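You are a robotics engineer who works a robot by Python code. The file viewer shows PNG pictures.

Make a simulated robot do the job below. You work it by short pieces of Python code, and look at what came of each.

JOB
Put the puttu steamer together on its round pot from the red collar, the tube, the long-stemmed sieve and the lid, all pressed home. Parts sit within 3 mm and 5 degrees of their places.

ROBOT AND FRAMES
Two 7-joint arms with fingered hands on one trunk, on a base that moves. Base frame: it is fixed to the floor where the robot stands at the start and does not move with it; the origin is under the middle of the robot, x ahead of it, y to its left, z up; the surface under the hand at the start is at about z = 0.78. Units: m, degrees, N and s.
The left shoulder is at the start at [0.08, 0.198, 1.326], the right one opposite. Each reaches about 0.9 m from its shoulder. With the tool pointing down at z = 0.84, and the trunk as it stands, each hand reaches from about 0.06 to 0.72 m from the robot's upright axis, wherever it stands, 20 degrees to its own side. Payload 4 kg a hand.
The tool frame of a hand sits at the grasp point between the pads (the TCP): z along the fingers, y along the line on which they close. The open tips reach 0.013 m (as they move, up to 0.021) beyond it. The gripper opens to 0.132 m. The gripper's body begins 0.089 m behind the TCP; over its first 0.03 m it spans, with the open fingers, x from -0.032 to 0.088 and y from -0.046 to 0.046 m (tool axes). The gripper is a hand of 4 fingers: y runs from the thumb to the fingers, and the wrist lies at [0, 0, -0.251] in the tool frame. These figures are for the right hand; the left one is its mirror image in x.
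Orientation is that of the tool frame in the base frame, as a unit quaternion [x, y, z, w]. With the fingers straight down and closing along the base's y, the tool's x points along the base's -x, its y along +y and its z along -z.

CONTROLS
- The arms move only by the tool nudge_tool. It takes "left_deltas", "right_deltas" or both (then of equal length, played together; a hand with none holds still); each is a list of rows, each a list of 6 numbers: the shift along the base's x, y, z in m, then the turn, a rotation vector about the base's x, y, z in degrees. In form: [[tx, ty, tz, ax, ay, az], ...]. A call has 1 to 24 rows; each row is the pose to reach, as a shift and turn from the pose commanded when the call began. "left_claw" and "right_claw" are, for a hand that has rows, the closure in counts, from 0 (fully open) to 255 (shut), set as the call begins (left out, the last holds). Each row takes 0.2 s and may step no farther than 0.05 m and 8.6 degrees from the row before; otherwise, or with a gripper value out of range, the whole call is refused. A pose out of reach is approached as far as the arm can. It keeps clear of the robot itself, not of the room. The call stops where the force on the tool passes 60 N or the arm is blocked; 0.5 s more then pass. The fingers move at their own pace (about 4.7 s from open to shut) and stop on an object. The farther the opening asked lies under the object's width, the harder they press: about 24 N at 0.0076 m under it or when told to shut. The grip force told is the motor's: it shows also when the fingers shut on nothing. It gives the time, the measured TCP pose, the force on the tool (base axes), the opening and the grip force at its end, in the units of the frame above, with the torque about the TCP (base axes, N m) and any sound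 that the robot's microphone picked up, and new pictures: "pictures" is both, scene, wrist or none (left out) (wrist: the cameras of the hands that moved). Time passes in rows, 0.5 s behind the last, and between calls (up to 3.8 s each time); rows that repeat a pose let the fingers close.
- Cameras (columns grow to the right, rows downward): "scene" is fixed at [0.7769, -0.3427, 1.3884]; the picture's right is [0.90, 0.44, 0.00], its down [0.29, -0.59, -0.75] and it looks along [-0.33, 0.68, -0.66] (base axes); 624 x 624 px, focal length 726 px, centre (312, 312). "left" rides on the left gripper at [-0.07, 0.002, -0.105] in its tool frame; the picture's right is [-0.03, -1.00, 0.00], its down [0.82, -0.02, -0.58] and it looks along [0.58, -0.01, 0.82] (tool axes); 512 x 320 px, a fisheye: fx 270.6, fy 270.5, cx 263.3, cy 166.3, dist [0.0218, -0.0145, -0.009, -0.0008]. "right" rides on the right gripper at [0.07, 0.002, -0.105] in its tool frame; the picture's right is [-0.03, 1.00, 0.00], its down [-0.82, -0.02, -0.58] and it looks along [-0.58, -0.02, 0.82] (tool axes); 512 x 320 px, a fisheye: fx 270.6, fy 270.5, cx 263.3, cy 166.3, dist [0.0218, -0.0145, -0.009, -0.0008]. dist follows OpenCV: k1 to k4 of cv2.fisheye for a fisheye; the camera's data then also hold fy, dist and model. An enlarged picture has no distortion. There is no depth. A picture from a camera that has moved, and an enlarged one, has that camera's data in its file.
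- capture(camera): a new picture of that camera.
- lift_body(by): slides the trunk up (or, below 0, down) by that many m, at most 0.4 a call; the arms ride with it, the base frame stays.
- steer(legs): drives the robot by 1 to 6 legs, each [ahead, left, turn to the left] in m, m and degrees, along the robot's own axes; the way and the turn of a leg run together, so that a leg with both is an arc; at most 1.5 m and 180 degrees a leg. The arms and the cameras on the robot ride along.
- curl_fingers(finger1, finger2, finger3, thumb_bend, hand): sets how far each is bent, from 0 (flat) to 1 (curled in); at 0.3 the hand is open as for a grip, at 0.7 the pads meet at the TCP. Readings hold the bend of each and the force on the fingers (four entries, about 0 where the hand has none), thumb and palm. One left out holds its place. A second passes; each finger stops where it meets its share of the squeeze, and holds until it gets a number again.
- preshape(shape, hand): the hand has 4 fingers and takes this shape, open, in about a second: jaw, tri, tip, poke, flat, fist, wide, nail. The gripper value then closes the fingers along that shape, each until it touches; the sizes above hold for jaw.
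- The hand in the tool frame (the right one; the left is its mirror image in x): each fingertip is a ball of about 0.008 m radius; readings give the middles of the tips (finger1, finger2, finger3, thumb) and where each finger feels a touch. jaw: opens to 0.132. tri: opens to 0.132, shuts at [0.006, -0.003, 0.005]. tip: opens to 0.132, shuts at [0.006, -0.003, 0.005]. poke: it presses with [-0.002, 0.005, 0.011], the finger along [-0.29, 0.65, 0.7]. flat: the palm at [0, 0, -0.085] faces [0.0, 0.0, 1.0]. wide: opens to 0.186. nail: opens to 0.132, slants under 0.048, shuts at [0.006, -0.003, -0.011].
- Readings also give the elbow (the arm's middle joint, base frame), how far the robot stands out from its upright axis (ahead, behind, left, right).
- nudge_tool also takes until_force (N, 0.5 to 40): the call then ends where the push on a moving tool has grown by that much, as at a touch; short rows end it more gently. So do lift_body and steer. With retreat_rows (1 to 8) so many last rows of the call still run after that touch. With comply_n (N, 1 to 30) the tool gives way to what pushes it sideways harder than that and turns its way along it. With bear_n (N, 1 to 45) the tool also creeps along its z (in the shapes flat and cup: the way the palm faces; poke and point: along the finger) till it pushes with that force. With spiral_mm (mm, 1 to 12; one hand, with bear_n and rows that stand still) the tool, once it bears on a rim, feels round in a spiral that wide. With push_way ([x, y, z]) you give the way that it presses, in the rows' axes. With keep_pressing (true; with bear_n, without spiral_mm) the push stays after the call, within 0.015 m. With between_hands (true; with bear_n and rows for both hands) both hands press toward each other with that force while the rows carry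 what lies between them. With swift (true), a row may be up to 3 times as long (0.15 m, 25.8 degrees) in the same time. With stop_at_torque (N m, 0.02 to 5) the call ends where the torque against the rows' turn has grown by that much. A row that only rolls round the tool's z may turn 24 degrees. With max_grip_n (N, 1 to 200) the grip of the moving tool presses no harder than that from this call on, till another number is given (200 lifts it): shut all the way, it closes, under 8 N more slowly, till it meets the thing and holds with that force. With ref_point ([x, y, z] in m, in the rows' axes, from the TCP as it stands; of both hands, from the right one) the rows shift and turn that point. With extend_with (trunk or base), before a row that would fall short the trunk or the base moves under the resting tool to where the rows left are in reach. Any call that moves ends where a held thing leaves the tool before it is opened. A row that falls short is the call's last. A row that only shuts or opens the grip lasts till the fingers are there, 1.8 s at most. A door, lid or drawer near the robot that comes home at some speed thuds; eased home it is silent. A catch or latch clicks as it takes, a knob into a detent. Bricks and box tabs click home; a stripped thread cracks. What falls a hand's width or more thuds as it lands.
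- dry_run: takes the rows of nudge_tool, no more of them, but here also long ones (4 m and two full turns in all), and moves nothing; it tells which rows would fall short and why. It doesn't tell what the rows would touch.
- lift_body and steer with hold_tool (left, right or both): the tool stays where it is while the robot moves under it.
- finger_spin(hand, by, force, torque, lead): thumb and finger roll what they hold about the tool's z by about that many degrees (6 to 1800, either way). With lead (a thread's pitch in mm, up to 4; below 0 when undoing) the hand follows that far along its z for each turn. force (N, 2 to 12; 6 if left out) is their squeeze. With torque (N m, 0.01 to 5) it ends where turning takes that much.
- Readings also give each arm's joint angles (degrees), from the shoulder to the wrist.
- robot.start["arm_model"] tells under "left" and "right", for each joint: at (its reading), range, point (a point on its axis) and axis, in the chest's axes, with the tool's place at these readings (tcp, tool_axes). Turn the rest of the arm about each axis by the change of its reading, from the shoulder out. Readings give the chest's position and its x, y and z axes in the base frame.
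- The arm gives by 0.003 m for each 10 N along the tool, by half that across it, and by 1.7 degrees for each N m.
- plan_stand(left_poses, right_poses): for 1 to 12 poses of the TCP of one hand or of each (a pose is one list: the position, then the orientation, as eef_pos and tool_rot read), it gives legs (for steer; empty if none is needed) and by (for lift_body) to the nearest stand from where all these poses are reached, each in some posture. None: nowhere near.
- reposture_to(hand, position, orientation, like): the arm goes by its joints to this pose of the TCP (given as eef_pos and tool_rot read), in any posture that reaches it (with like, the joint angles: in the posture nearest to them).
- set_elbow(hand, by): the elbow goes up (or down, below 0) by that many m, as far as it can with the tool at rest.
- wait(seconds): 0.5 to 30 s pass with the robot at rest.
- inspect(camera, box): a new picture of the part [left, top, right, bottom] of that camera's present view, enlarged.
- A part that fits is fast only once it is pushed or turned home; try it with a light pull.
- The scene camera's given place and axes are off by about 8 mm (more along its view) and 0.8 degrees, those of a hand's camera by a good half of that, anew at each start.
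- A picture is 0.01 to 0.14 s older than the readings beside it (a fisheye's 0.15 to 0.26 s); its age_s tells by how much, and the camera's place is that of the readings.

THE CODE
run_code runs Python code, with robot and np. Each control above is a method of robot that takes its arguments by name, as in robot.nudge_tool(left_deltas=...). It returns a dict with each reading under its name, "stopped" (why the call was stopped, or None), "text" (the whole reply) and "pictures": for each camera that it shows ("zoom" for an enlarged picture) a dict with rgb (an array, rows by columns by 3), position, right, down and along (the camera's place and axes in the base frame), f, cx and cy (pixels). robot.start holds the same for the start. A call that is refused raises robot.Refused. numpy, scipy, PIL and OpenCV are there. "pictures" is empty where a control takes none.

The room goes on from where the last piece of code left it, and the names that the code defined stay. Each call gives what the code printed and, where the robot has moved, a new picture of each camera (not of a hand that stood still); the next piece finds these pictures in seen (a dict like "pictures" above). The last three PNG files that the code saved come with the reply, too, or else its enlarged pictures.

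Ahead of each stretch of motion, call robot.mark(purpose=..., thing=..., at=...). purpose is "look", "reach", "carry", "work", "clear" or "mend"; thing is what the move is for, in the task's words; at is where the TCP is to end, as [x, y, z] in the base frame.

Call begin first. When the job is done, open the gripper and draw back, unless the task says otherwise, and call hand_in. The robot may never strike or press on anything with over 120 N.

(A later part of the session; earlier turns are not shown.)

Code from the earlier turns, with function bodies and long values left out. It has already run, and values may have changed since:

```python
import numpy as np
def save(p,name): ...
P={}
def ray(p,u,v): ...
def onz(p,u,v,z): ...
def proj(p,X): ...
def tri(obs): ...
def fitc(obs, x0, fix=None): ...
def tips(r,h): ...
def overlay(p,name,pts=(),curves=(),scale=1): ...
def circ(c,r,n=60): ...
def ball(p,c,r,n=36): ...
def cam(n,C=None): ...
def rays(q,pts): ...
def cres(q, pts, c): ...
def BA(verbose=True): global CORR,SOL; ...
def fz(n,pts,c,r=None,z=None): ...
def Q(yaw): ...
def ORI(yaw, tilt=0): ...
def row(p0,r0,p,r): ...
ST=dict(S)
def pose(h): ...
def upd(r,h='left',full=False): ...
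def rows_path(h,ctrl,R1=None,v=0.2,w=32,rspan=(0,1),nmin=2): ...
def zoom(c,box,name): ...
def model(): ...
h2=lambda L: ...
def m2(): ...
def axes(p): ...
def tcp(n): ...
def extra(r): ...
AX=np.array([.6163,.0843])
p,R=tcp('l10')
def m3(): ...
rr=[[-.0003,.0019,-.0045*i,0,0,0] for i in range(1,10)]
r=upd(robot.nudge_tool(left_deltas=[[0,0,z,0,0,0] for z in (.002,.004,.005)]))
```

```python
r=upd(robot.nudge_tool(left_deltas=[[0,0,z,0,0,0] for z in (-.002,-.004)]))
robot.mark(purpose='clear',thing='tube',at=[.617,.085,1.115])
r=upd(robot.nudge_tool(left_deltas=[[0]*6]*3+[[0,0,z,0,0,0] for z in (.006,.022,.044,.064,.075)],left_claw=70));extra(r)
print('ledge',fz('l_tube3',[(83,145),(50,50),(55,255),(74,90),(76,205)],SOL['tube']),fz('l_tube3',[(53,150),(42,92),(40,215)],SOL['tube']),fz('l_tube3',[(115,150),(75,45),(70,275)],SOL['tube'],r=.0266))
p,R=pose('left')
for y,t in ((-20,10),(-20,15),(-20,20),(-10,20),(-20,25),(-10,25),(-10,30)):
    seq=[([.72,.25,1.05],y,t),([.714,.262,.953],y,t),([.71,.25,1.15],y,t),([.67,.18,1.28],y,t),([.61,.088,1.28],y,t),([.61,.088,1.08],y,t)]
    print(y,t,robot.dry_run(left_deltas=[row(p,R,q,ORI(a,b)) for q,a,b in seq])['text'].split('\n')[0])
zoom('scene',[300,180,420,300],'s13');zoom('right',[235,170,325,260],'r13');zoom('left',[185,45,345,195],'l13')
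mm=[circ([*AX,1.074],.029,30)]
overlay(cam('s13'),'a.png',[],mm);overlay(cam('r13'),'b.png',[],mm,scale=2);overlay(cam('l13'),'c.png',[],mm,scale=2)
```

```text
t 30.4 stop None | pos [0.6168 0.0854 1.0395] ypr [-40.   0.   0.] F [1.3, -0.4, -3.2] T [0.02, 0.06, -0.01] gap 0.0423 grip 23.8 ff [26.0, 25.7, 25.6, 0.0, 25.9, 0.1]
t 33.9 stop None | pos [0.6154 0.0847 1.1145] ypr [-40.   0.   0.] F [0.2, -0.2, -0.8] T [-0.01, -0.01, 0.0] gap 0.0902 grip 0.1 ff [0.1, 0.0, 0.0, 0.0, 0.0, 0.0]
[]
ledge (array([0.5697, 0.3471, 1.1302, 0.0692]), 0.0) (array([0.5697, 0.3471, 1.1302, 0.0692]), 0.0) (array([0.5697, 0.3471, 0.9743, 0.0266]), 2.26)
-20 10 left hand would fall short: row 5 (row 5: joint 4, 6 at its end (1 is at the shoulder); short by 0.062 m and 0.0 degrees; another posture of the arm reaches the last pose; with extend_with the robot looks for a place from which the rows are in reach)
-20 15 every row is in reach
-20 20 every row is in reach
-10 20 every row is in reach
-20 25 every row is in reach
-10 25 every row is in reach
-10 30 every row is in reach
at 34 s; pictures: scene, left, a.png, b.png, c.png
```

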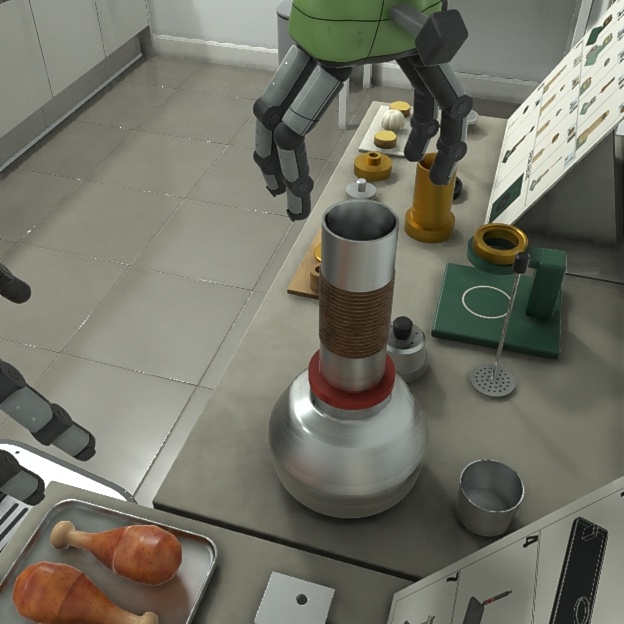

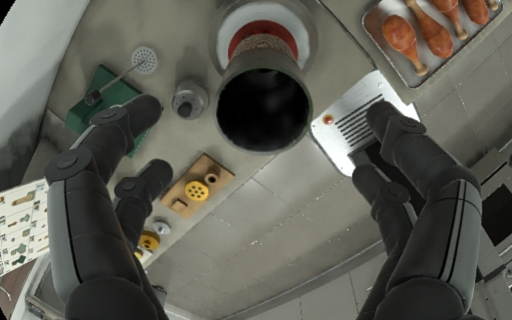

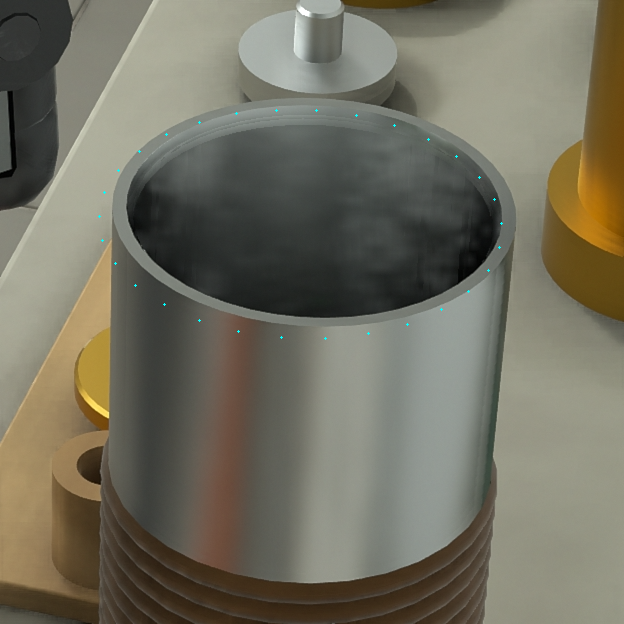

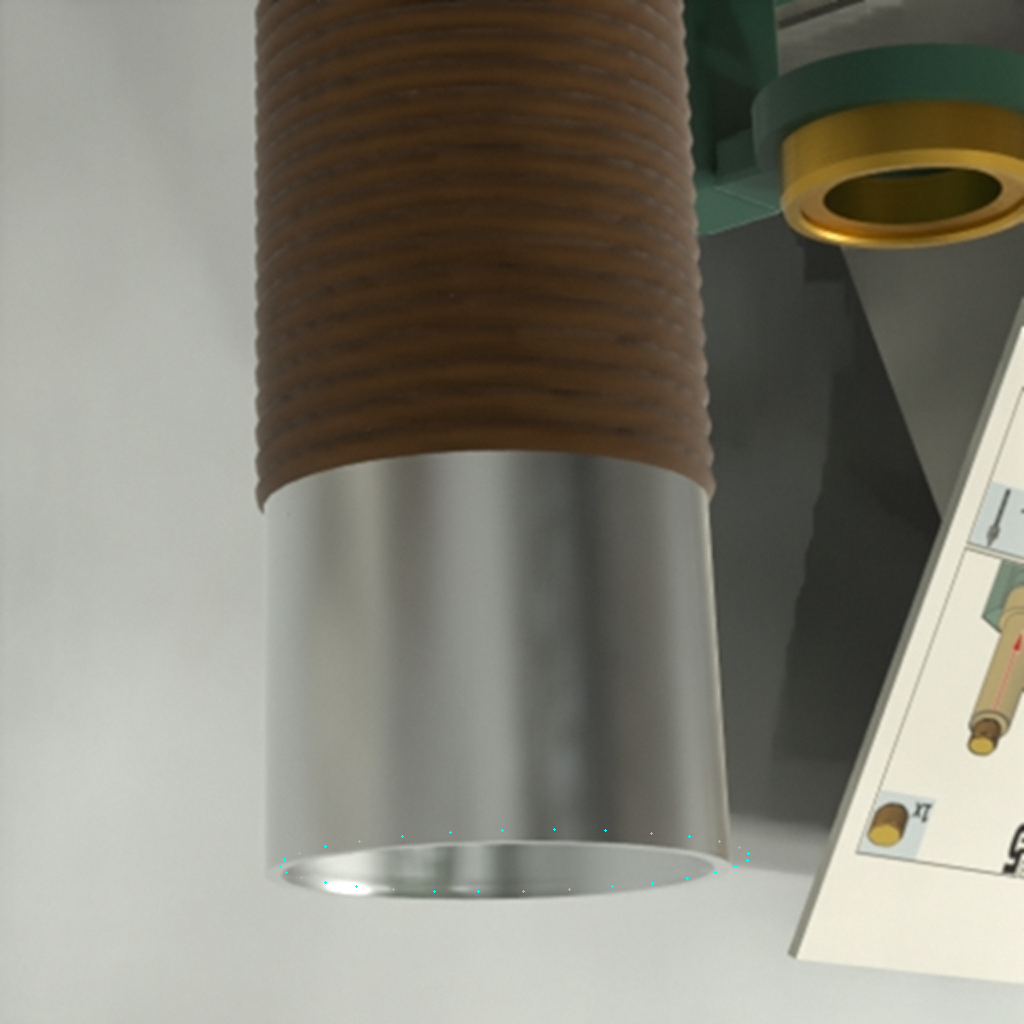

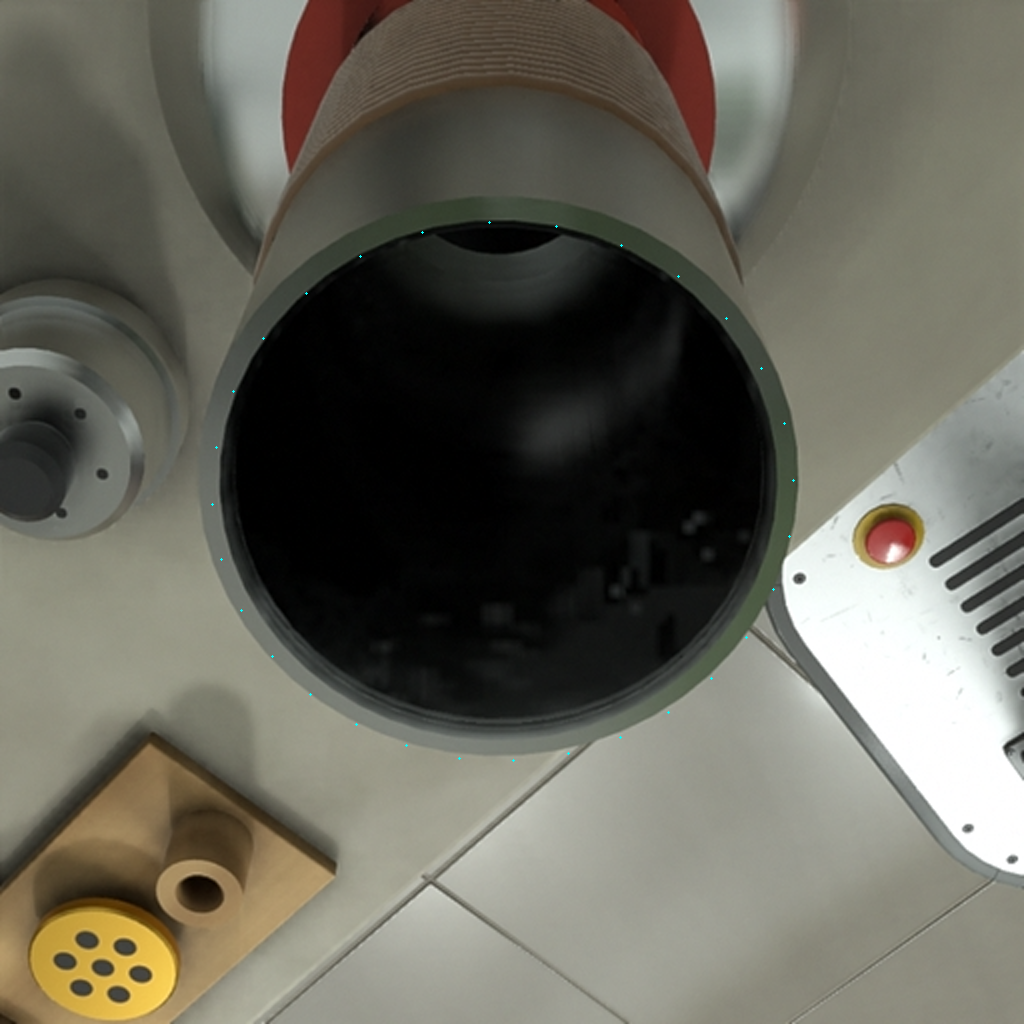

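```python
lt13=h2([(201,480),(798,480),(500,196),(500,755)]);st13=[(112,210),(516,215),(314,98),(314,326)];rt13=h2([(267,876),(731,862),(500,840),(500,898)])
print(fitc([(cam('l13'),lt13)],[*AX,1.075,.029],{3:.029}),fitc([(cam('s13'),st13),(cam('r13'),rt13)],[*AX,1.075,.029],{3:.029}),fitc([(cam('s13'),st13),(cam('l13'),lt13)],[*AX,1.075,.029]))
for r_ in (.0266,): print('ledge',fitc([(cam('l13'),h2([(500,320)]))],[.618,.0843,.92,.0266],{0:.618,1:.0843,3:.026}))
K=SOL['svk'].copy();RS=ORI(-20,20)
PIN=np.array([-.007,-.002,.005])
G=np.array([K[0],K[1],K[2]-.008])-RS.apply(PIN)
robot.mark(purpose='reach',thing='long-stemmed sieve',at=[float(g) for g in G])
r=upd(robot.preshape(shape='tip',hand='left'));print(r['left_fingertips'])
rr=rows_path('left',[[G[0],G[1],1.155],G+[0,0,.03]],RS,v=.2);print(len(rr))
r=upd(robot.nudge_tool(left_deltas=rr,left_claw=180));extra(r);print(r['left_fingertips'],r['left_joint angles'])
```

```text
(array([0.6188, 0.0827, 1.0773, 0.029 ]), 0.06) (array([0.6183, 0.0863, 1.0747, 0.029 ]), 1.0) (array([0.6191, 0.0825, 1.078 , 0.0288]), 0.06)
ledge (array([0.618 , 0.0843, 0.9378, 0.026 ]), 0.0)
t 34.8 stop None | pos [0.6155 0.0846 1.1142] ypr [-40.   0.   0.] F [0.6, 0.4, 0.1] T [0.02, -0.02, -0.03] gap 0.1281 grip 0.0 ff [0.1, 0.0, 0.0, 0.0, 0.0, 0.1]
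[[-0.0178, 0.0742, 0.0048], [0.0173, 0.0742, 0.0051], [0.0178, -0.0742, 0.0047], [-0.0178, -0.0716, 0.0056]]
10
t 37.7 stop None | pos [0.7154 0.2654 0.982 ] ypr [-20.2 -19.7   0.1] F [-0.7, -0.5, -0.3] T [0.01, 0.01, 0.0] gap 0.0377 grip 0.1 ff [0.0, 0.1, 0.1, 0.0, 0.0, 0.1]
[]
[[-0.0185, 0.0266, 0.0047], [0.0175, 0.027, 0.0047], [0.0181, -0.0268, 0.0053], [-0.0174, -0.0277, 0.0064]] [9.8, 31.6, 40.1, 36.3, 45.3, -110.2, 97.3]
at 38 s; pictures: scene, left
```

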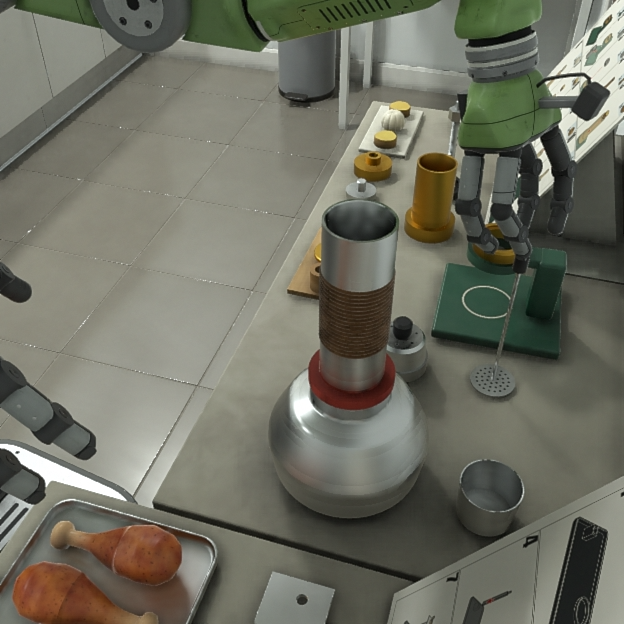

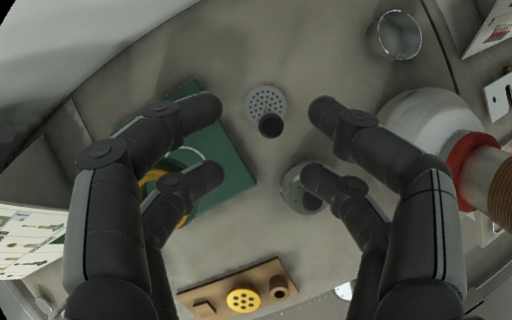

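```python
zoom('left',[225,70,310,155],'l14');zoom('scene',[455,195,585,325],'s14');zoom('right',[250,170,320,240],'r14')
T4=tips(ST,'left');print(tcp('l14')[0])
mm=[circ(K-[0,0,.002],.0073,16),circ(SOL['sv0'],.025,30)]
for n,f_ in (('l14','a.png'),('s14','b.png'),('r14','c.png')):
    overlay(cam(n),f_,[K],mm+[ball(cam(n),t,.008,16) for t in T4])
```

```text
[0.7145 0.2634 0.982 ]
at 38 s; pictures: a.png, b.png, c.png
```

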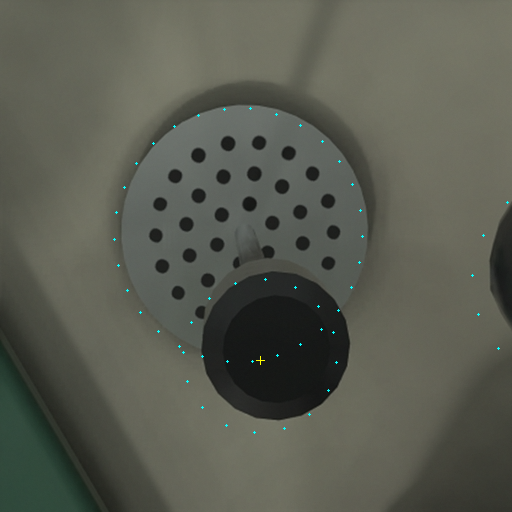

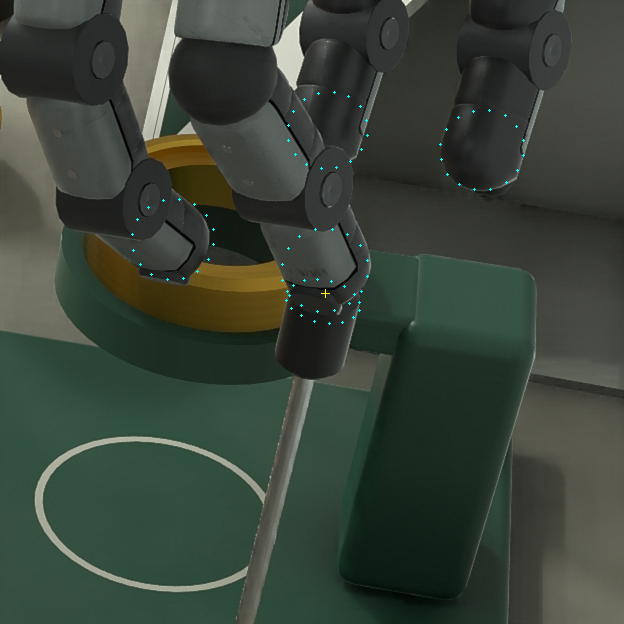

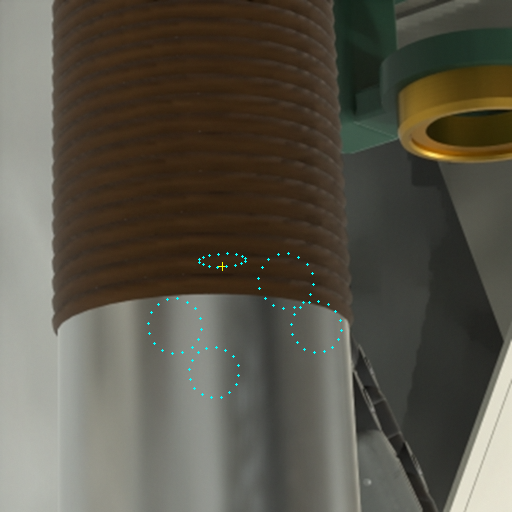

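```python
k=onz(cam('l14'),276,349,.959);print(k,tri([(cam('l14'),276,349),(cam('s_sieve'),401,62)]))
p,R=tcp('l14');k=k+RS.apply([.0008,0,0])
PIN=np.array([.0178,0,.005])
G=np.array([k[0],k[1],.9505])-RS.apply(PIN);d=G-p;print(G,d)
robot.mark(purpose='reach',thing='long-stemmed sieve',at=[float(g) for g in G])
r=upd(robot.nudge_tool(left_deltas=[[*(d*e),0,0,0] for e in (.15,.5,.85,1)]))
zoom('left',[225,135,310,220],'l15');zoom('scene',[455,195,585,325],'s15');p,R=tcp('l15');print(p,p+R.apply(PIN))
T4=p+R.apply(ST['left_fingertips'])
for n,f_ in (('l15','a.png'),('s15','b.png')):
    overlay(cam(n),f_,[p+R.apply(PIN)+[0,0,.008]],[ball(cam(n),t,.008,16) for t in T4])
```

```text
[0.72232413 0.25694422 0.959     ] (array([0.72223517, 0.256941  , 0.95968882]), [0.0001836343193599416, 0.00018363431935993277])
[0.73572854 0.25206542 0.96128642] [ 0.02122854 -0.01133458 -0.02071358]
t 39.0 stop None | pos [0.7368 0.254  0.9626] ypr [-20.2 -19.7   0.1] F [-0.5, -0.4, 0.3] T [0.0, -0.01, 0.0] gap 0.0377 grip 0.1 ff [0.1, 0.0, 0.0, 0.1, 0.0, 0.0]
[0.736  0.2537 0.963 ] [0.72185912 0.25883219 0.95225123]
at 39 s; pictures: scene, left, a.png, b.png
```

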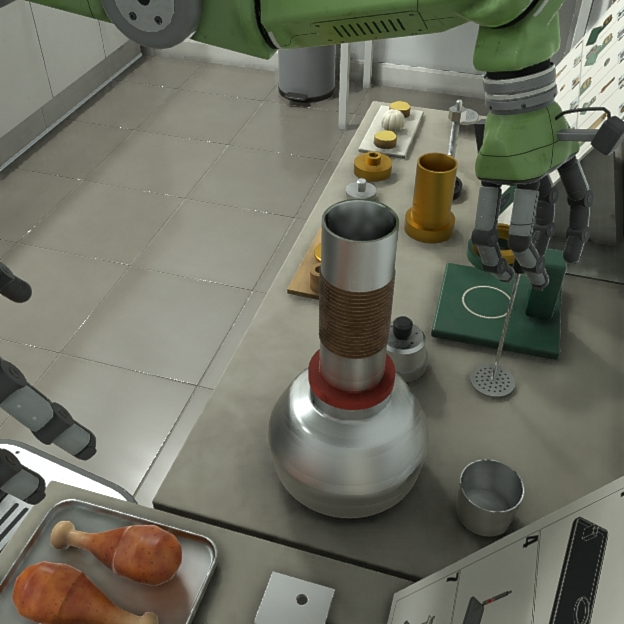

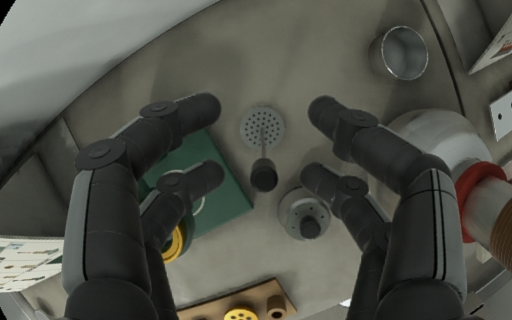

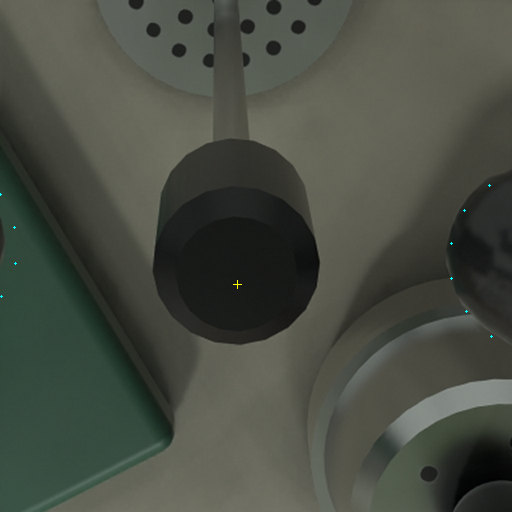

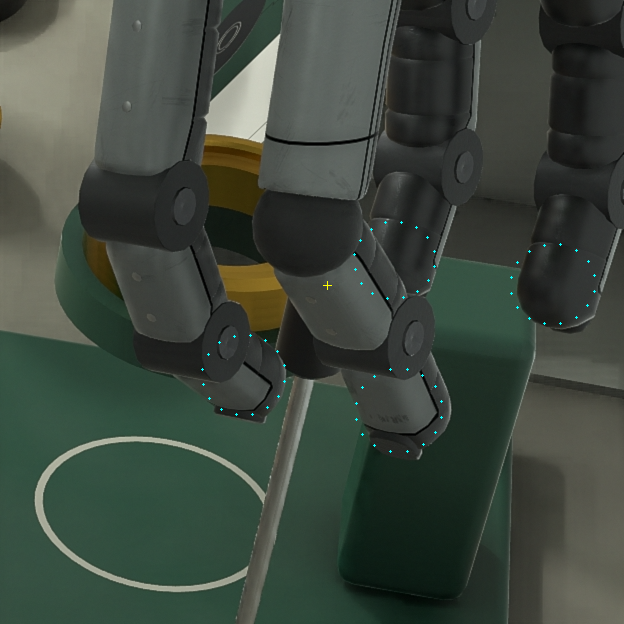

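```python
r=upd(robot.nudge_tool(left_deltas=[[-.0006,0,-.001,0,0,0]]*9,left_claw=255,max_grip_n=16));extra(r);print(r['left_fingertips'],r.get('left_touch'))
zoom('left',[205,85,325,205],'l16');zoom('scene',[440,230,620,410],'s16');print(tcp('l16')[0])
save(P['l16'],'a.png');save(P['s16'],'b.png')
```

```text
t 40.8 stop None | pos [0.7374 0.2534 0.9617] ypr [-20.2 -19.7   0.1] F [0.8, 0.2, 0.0] T [0.01, 0.01, 0.01] gap 0.0 grip 2.7 ff [0.1, 3.4, 3.6, 0.0, 0.0, 0.0]
[]
[[-0.0182, 0.0079, 0.0045], [0.0181, 0.0129, 0.0051], [0.018, -0.0127, 0.0059], [-0.0176, -0.0058, 0.0043]] [None, [0.0185, 0.0066, 0.0052], [0.0189, -0.0062, 0.0063], None]
[0.7359 0.2532 0.9633]
at 41 s; pictures: scene, left, a.png, b.png
```

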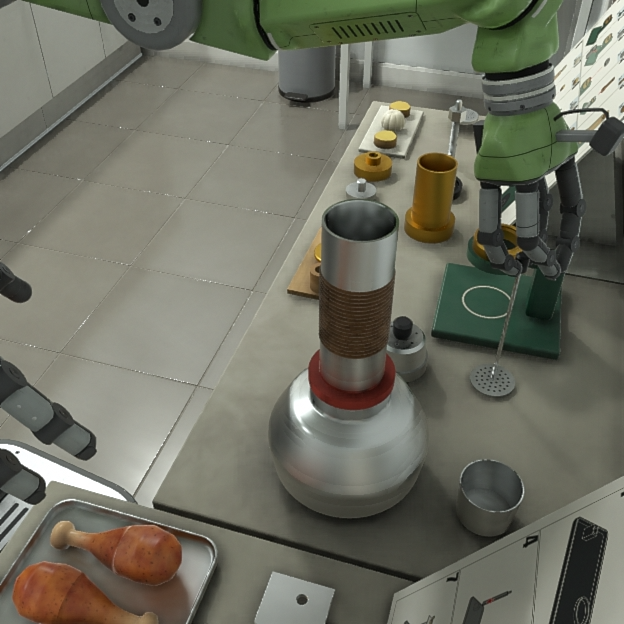

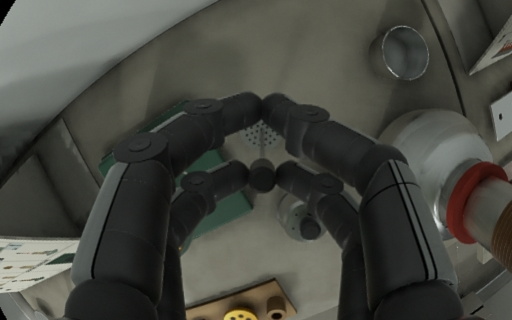

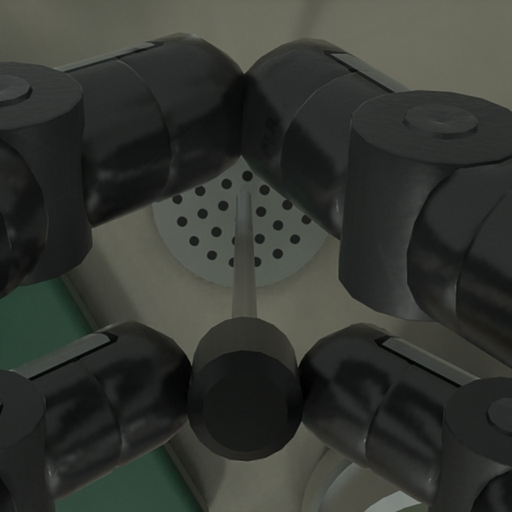

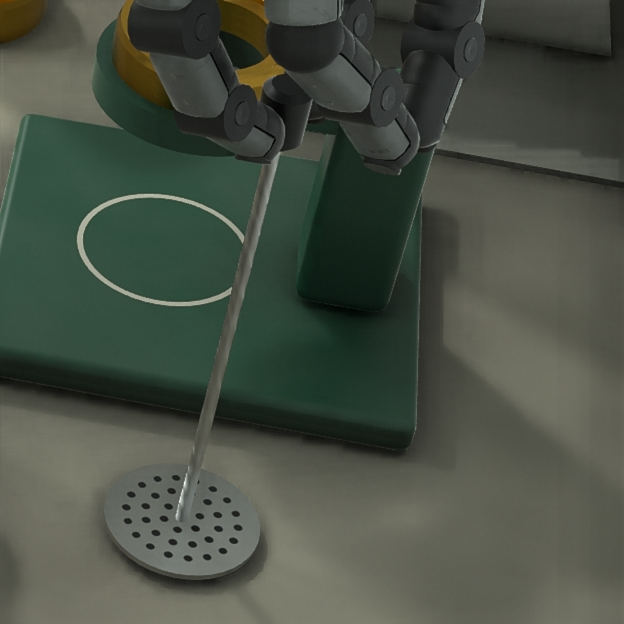

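```python
AX=np.array([.6178,.084]);ZT=1.076
p,R=pose('left')
H=np.array([*AX,ZT+.170+.014])-R.apply(PIN)
robot.mark(purpose='carry',thing='long-stemmed sieve',at=[float(H[0]),float(H[1]),1.098])
r=upd(robot.nudge_tool(left_deltas=[[0,0,z,0,0,0] for z in (.003,.012,.025)]));extra(r);print(r['left_fingertips'],r.get('left_touch'))
ff=r['left_finger forces']
if r['stopped'] is None and min(ff[1],ff[2])>3:
    p,R=pose('left')
    rr=rows_path('left',[[p[0]-.015,p[1]-.015,H[2]+.03],H+[0,0,.025],H],None,v=.17);print(len(rr))
    t=robot.dry_run(left_deltas=rr)['text'];print(t)
    if t.startswith('every'):
        r=upd(robot.nudge_tool(left_deltas=rr));extra(r);print(r['left_fingertips'],r.get('left_touch'),r['left_joint angles'])
```

```text
t 42.0 stop None | pos [0.7372 0.2535 0.9866] ypr [-20.2 -19.7   0.1] F [0.8, 0.5, 1.0] T [0.02, -0.02, 0.0] gap 0.0005 grip 3.1 ff [0.1, 3.4, 3.4, 0.0, 0.0, 0.0]
[]
[[-0.0182, 0.0079, 0.0045], [0.0186, 0.0129, 0.0057], [0.018, -0.0127, 0.0059], [-0.0176, -0.0058, 0.0043]] [None, [0.018, 0.0073, 0.0062], [0.019, -0.007, 0.0065], None]
18
every row is in reach
left fingertips at the last pose, as now bent (base frame): [[0.651, 0.079, 1.272], [0.621, 0.096, 1.258], [0.612, 0.071, 1.258], [0.647, 0.067, 1.272]]
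t 46.6 stop None | pos [0.6312 0.0784 1.2706] ypr [-20.2 -19.7   0.1] F [0.4, 0.6, 0.1] T [-0.01, -0.03, 0.01] gap 0.0006 grip 3.4 ff [0.0, 3.4, 3.4, 0.0, 0.1, 0.0]
[]
[[-0.0179, 0.0092, 0.0053], [0.0186, 0.0129, 0.0057], [0.018, -0.0127, 0.0059], [-0.0179, -0.004, 0.0052]] [None, [0.0174, 0.0066, 0.0065], [0.0191, -0.007, 0.0062], None] [-10.9, 42.6, 82.1, 9.2, 66.5, -151.6, 145.8]
at 47 s; pictures: scene, left
```

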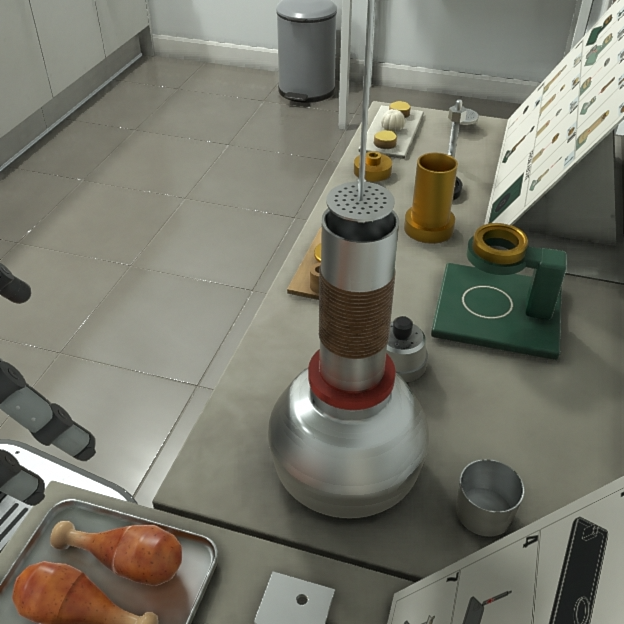

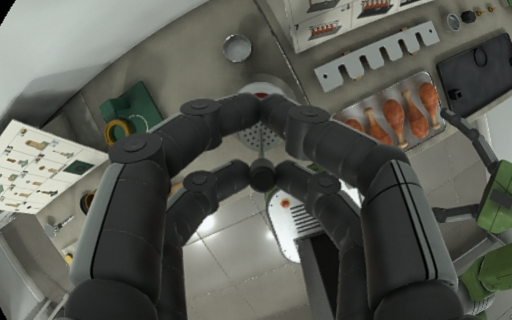

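```python
zoom('scene',[308,160,412,264],'s17');zoom('right',[245,205,315,275],'r17');zoom('left',[215,80,310,175],'l17');print(tcp('l17')[0])
overlay(cam('s17'),'a.png',scale=2);overlay(cam('r17'),'b.png',scale=2);overlay(cam('l17'),'c.png',scale=2)
```

```text
[0.63   0.077  1.2709]
at 47 s; pictures: a.png, b.png, c.png
```

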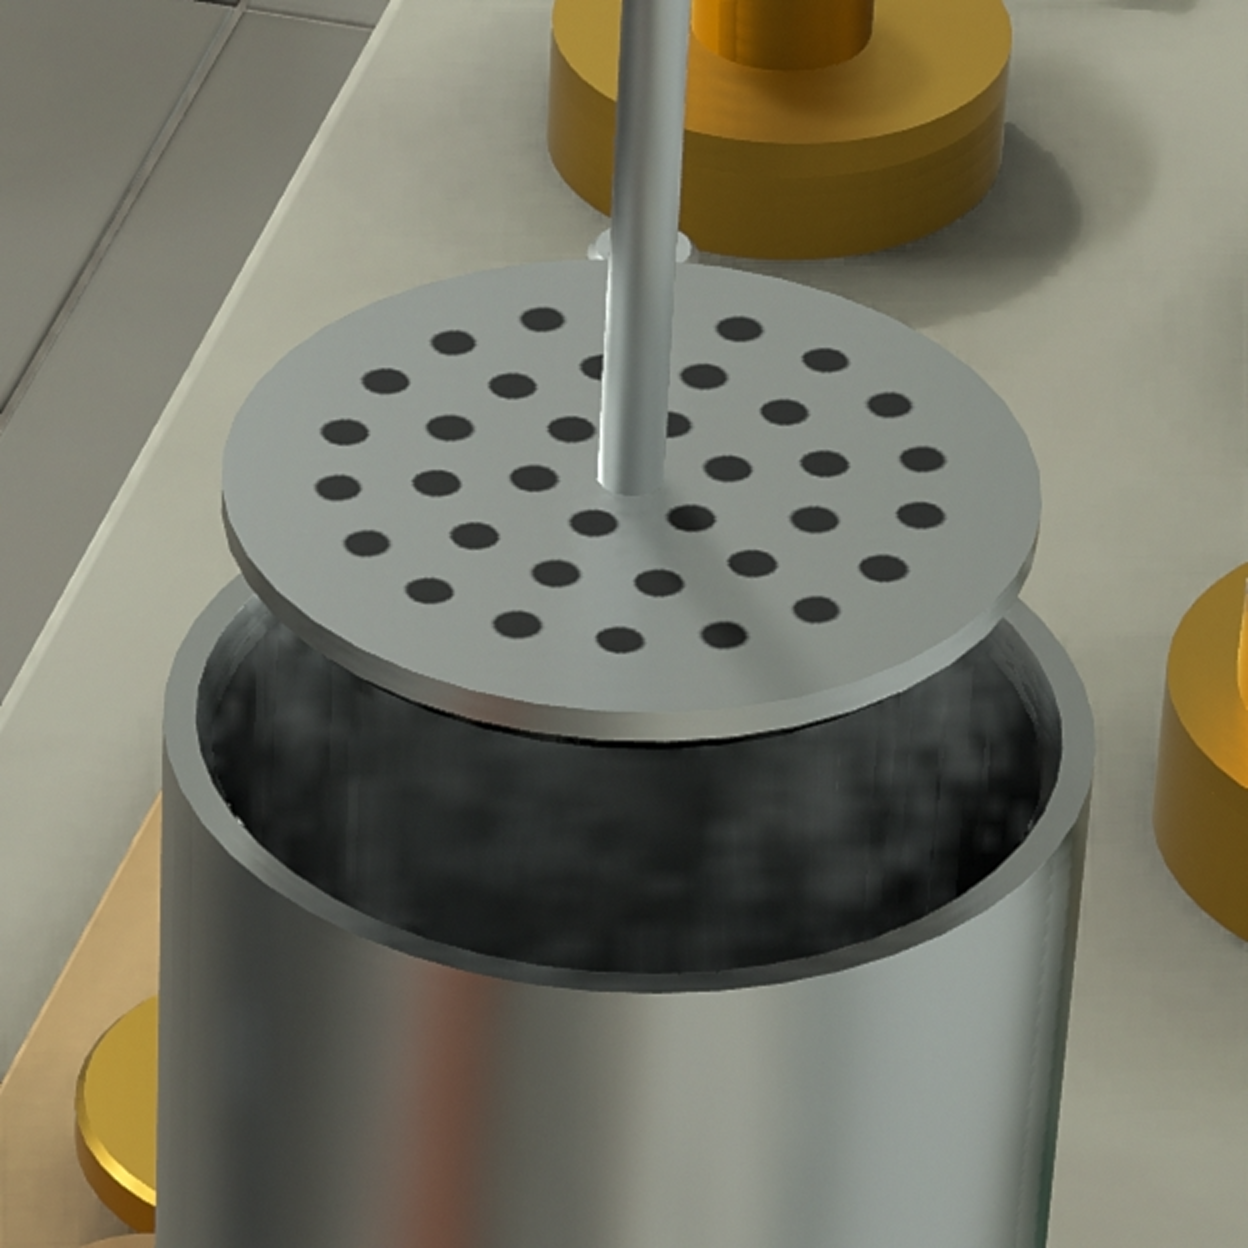

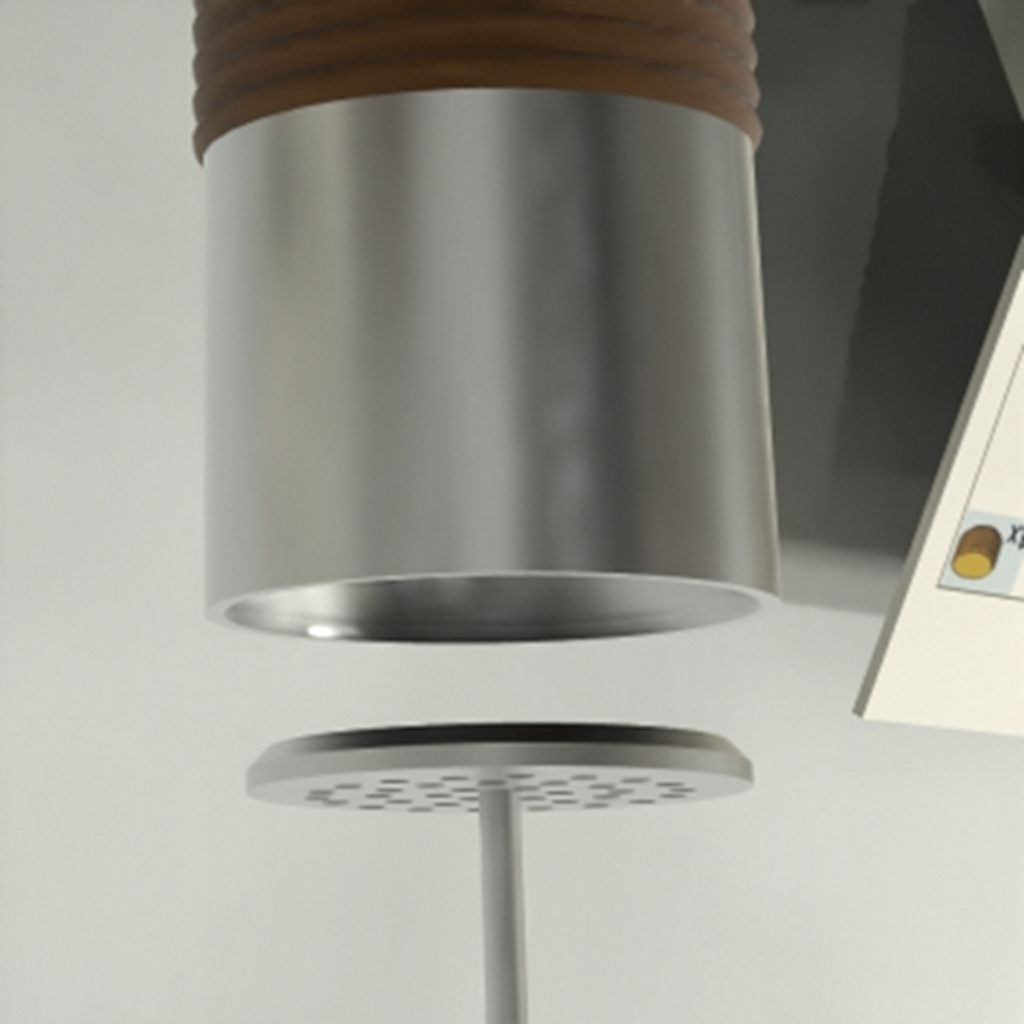

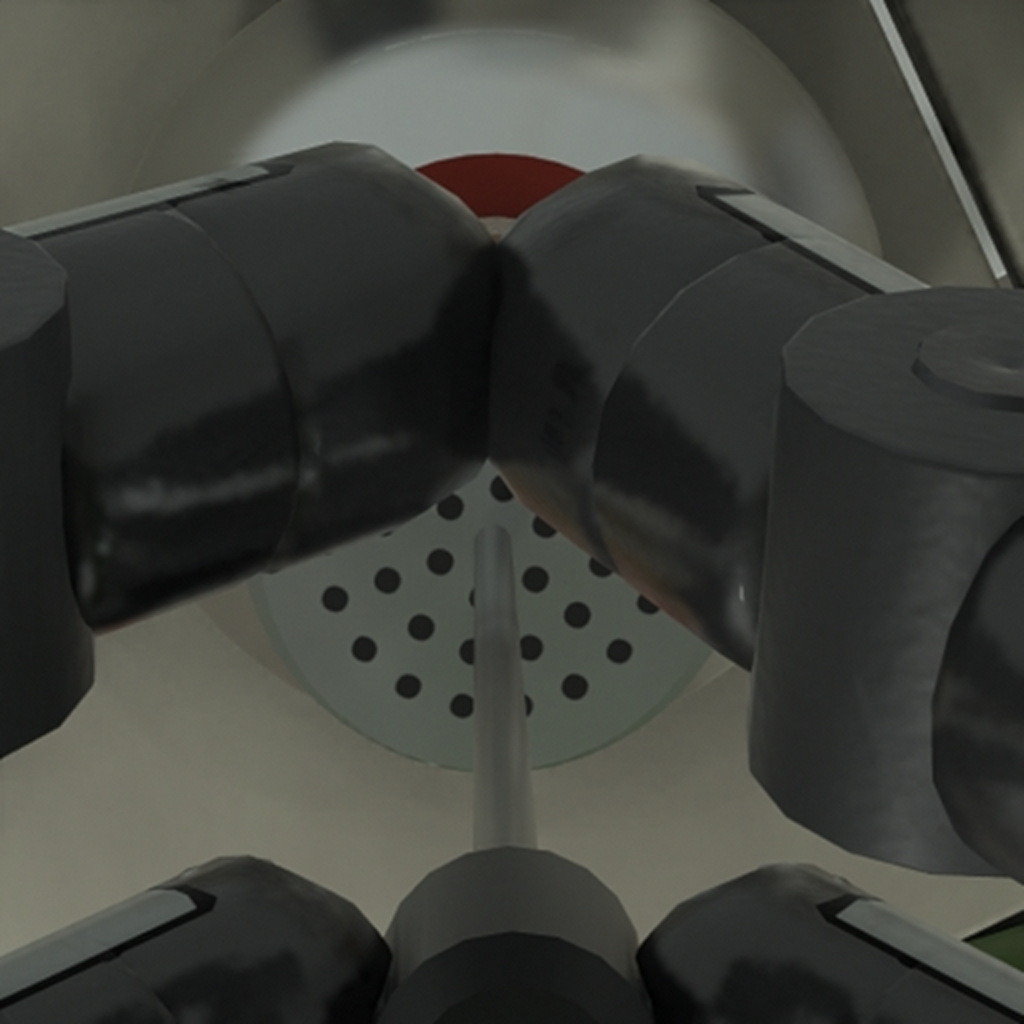

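```python
a,_=tri([(cam('s17'),631/2,473/2),(cam('r17'),500/2,786/2)]);b,_=tri([(cam('s17'),629/2,718/2),(cam('r17'),493/2,607/2)]);d=b-a;print(a,b,d)
assert np.hypot(*d[:2])<.003
r=upd(robot.nudge_tool(left_deltas=[[d[0],d[1],-.005*i,0,0,0] for i in range(1,7)],until_force=3));extra(r)
zoom('left',[215,80,310,215],'l18');save(P['l18'],'a.png');zoom('scene',[308,160,412,264],'s18');save(P['s18'],'b.png')
print(r['left_fingertips'],r.get('left_touch'))
```

```text
[0.61753511 0.08519386 1.09330225] [0.61805834 0.0853804  1.07590094] [ 0.00052323  0.00018654 -0.01740131]
t 48.8 stop None | pos [0.631  0.0777 1.2389] ypr [-20.2 -19.7   0.1] F [-0.1, -0.1, 0.0] T [0.0, -0.02, 0.0] gap 0.0006 grip 2.7 ff [0.1, 3.5, 3.5, 0.0, 0.0, 0.0]
[]
[[-0.0179, 0.0092, 0.0053], [0.0186, 0.0129, 0.0057], [0.018, -0.0127, 0.0059], [-0.0179, -0.004, 0.0052]] [None, [0.0183, 0.0068, 0.006], [0.0198, -0.0073, 0.0066], None]
at 49 s; pictures: scene, left, a.png, b.png
```

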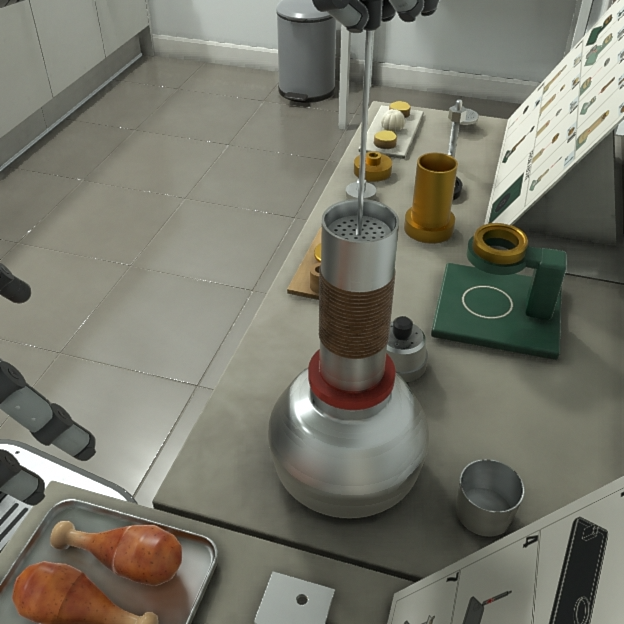

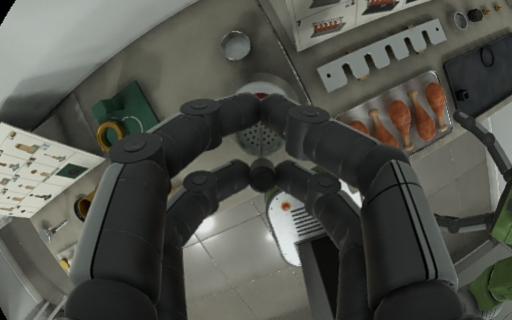

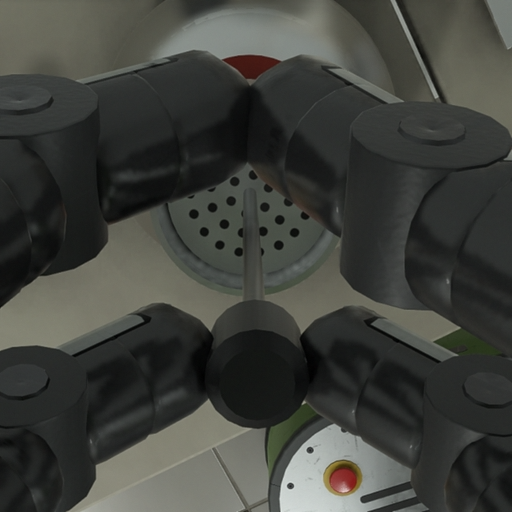

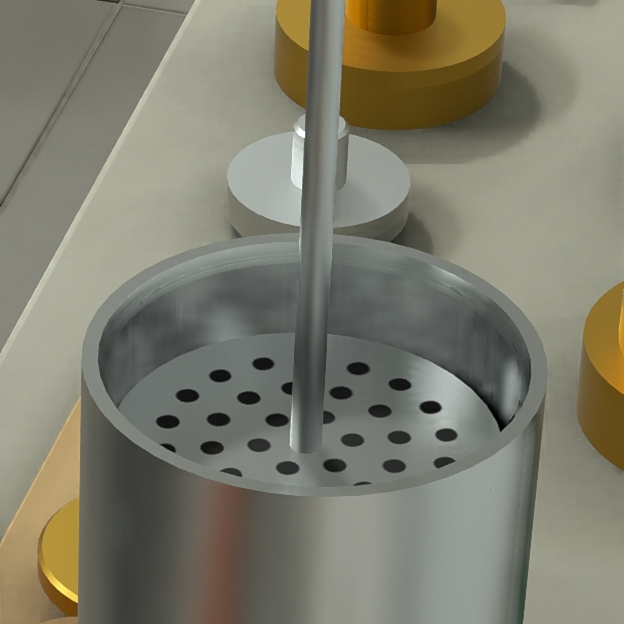

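```python
p,R=pose('left')
rr=rows_path('left',[p+[0,0,-.108]],None,v=.08)
r=upd(robot.nudge_tool(left_deltas=rr));extra(r)
assert r['stopped'] is None and abs(r['left_wrist_force'][2])<2.5
p,R=pose('left');d=np.array([.6315,.0782])-p[:2]
r=upd(robot.nudge_tool(left_deltas=[[d[0],d[1],-.0042*i,0,0,0] for i in range(1,11)],until_force=3));extra(r)
print(r['left_fingertips'],r.get('left_touch'))
zoom('left',[165,80,360,275],'l19');save(P['l19'],'a.png');zoom('scene',[300,150,420,270],'s19');save(P['s19'],'b.png');zoom('right',[240,205,320,285],'r19');save(P['r19'],'c.png')
```

```text
t 51.3 stop None | pos [0.6311 0.0795 1.1325] ypr [-20.4 -19.7   0.2] F [-0.1, 0.0, -0.5] T [-0.02, 0.01, 0.02] gap 0.0006 grip 3.3 ff [0.0, 3.4, 3.5, 0.0, 0.0, 0.1]
[]
t 53.9 stop None | pos [0.6312 0.0775 1.0901] ypr [-20.4 -19.7   0.2] F [0.2, -0.4, -0.5] T [-0.01, -0.02, -0.03] gap 0.0 grip 3.5 ff [0.0, 1.3, 1.3, 0.0, 0.0, 0.0]
[]
[[-0.0179, 0.0092, 0.0053], [0.0183, 0.0094, 0.0043], [0.0189, -0.0086, 0.0046], [-0.0179, -0.004, 0.0052]] [None, [0.0166, 0.0029, 0.0019], [0.0176, -0.0031, 0.0034], None]
at 54 s; pictures: scene, left, a.png, b.png, c.png
```

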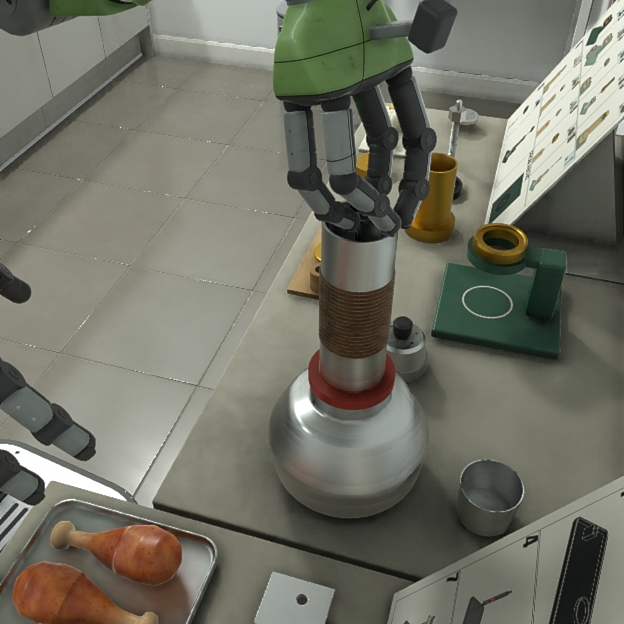

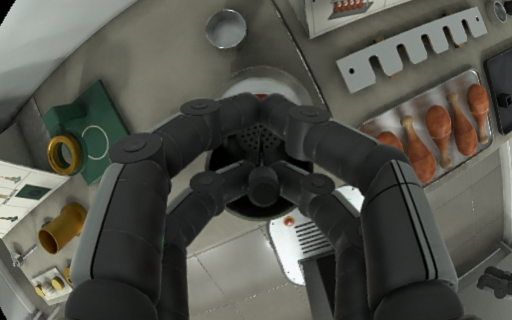

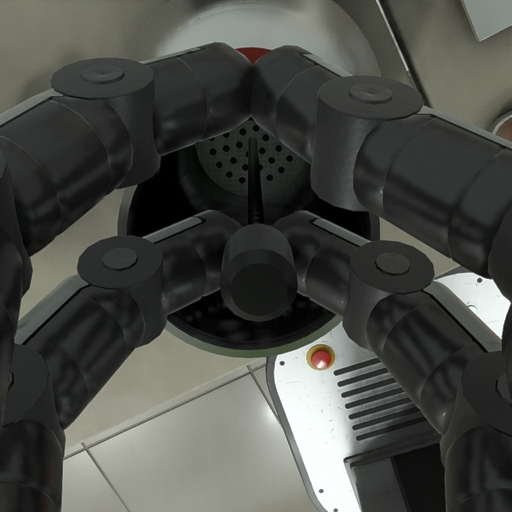

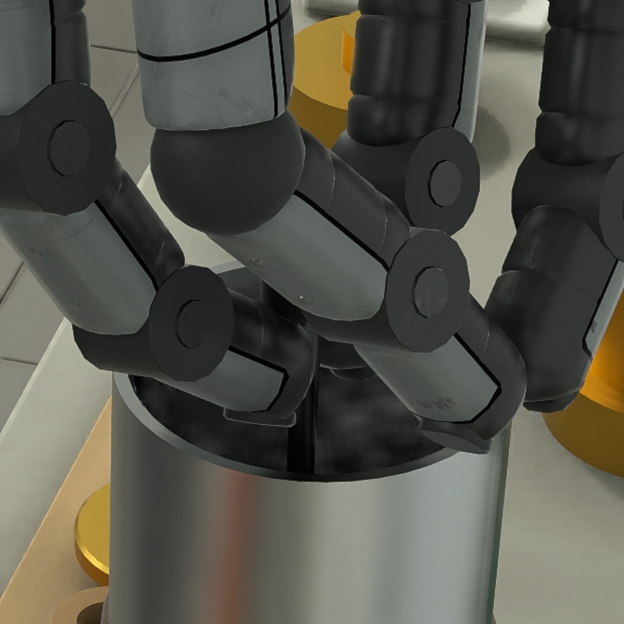

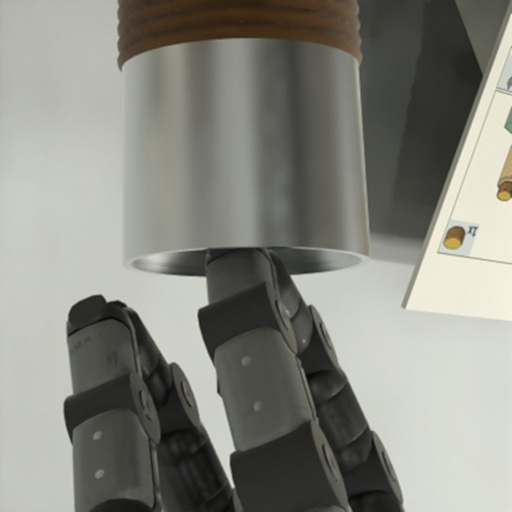

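```python
print('knob ref',fitc([(cam('l15'),[(153,265),(319,265),(236,187),(236,344)])],[.722,.257,.957,.0073],{2:.957}))
print('knob now',fitc([(cam('l19'),[(222,285),(297,285),(259,250),(259,321)])],[.618,.084,1.09,.0073],{3:.0073}))
robot.mark(purpose='work',thing='long-stemmed sieve',at=[.631,.078,1.122])
r=upd(robot.nudge_tool(left_deltas=[[0,0,z,0,0,0] for z in (.001,.003,.008,.018,.029,.035)],left_claw=214));extra(r)
print(r['left_fingertips'])
zoom('left',[205,110,320,225],'l20');overlay(cam('l20'),'a.png',scale=2);zoom('scene',[300,150,420,270],'s20');save(P['s20'],'b.png');zoom('right',[240,205,320,285],'r20');overlay(cam('r20'),'c.png',scale=2)
```

```text
knob ref (array([0.7223, 0.2587, 0.957 , 0.007 ]), 0.01)
knob now (array([0.6144, 0.0842, 1.0967, 0.0073]), 0.05)
t 56.2 stop None | pos [0.6315 0.0765 1.1247] ypr [-20.2 -19.7   0.1] F [0.2, 0.0, -0.4] T [-0.02, 0.02, -0.01] gap 0.0209 grip 0.0 ff [0.0, 0.0, 0.1, 0.0, 0.0, 0.1]
[]
[[-0.0182, 0.0192, 0.0051], [0.0183, 0.0179, 0.005], [0.0183, -0.0179, 0.0053], [-0.018, -0.0178, 0.0048]]
at 56 s; pictures: scene, left, a.png, b.png, c.png
```

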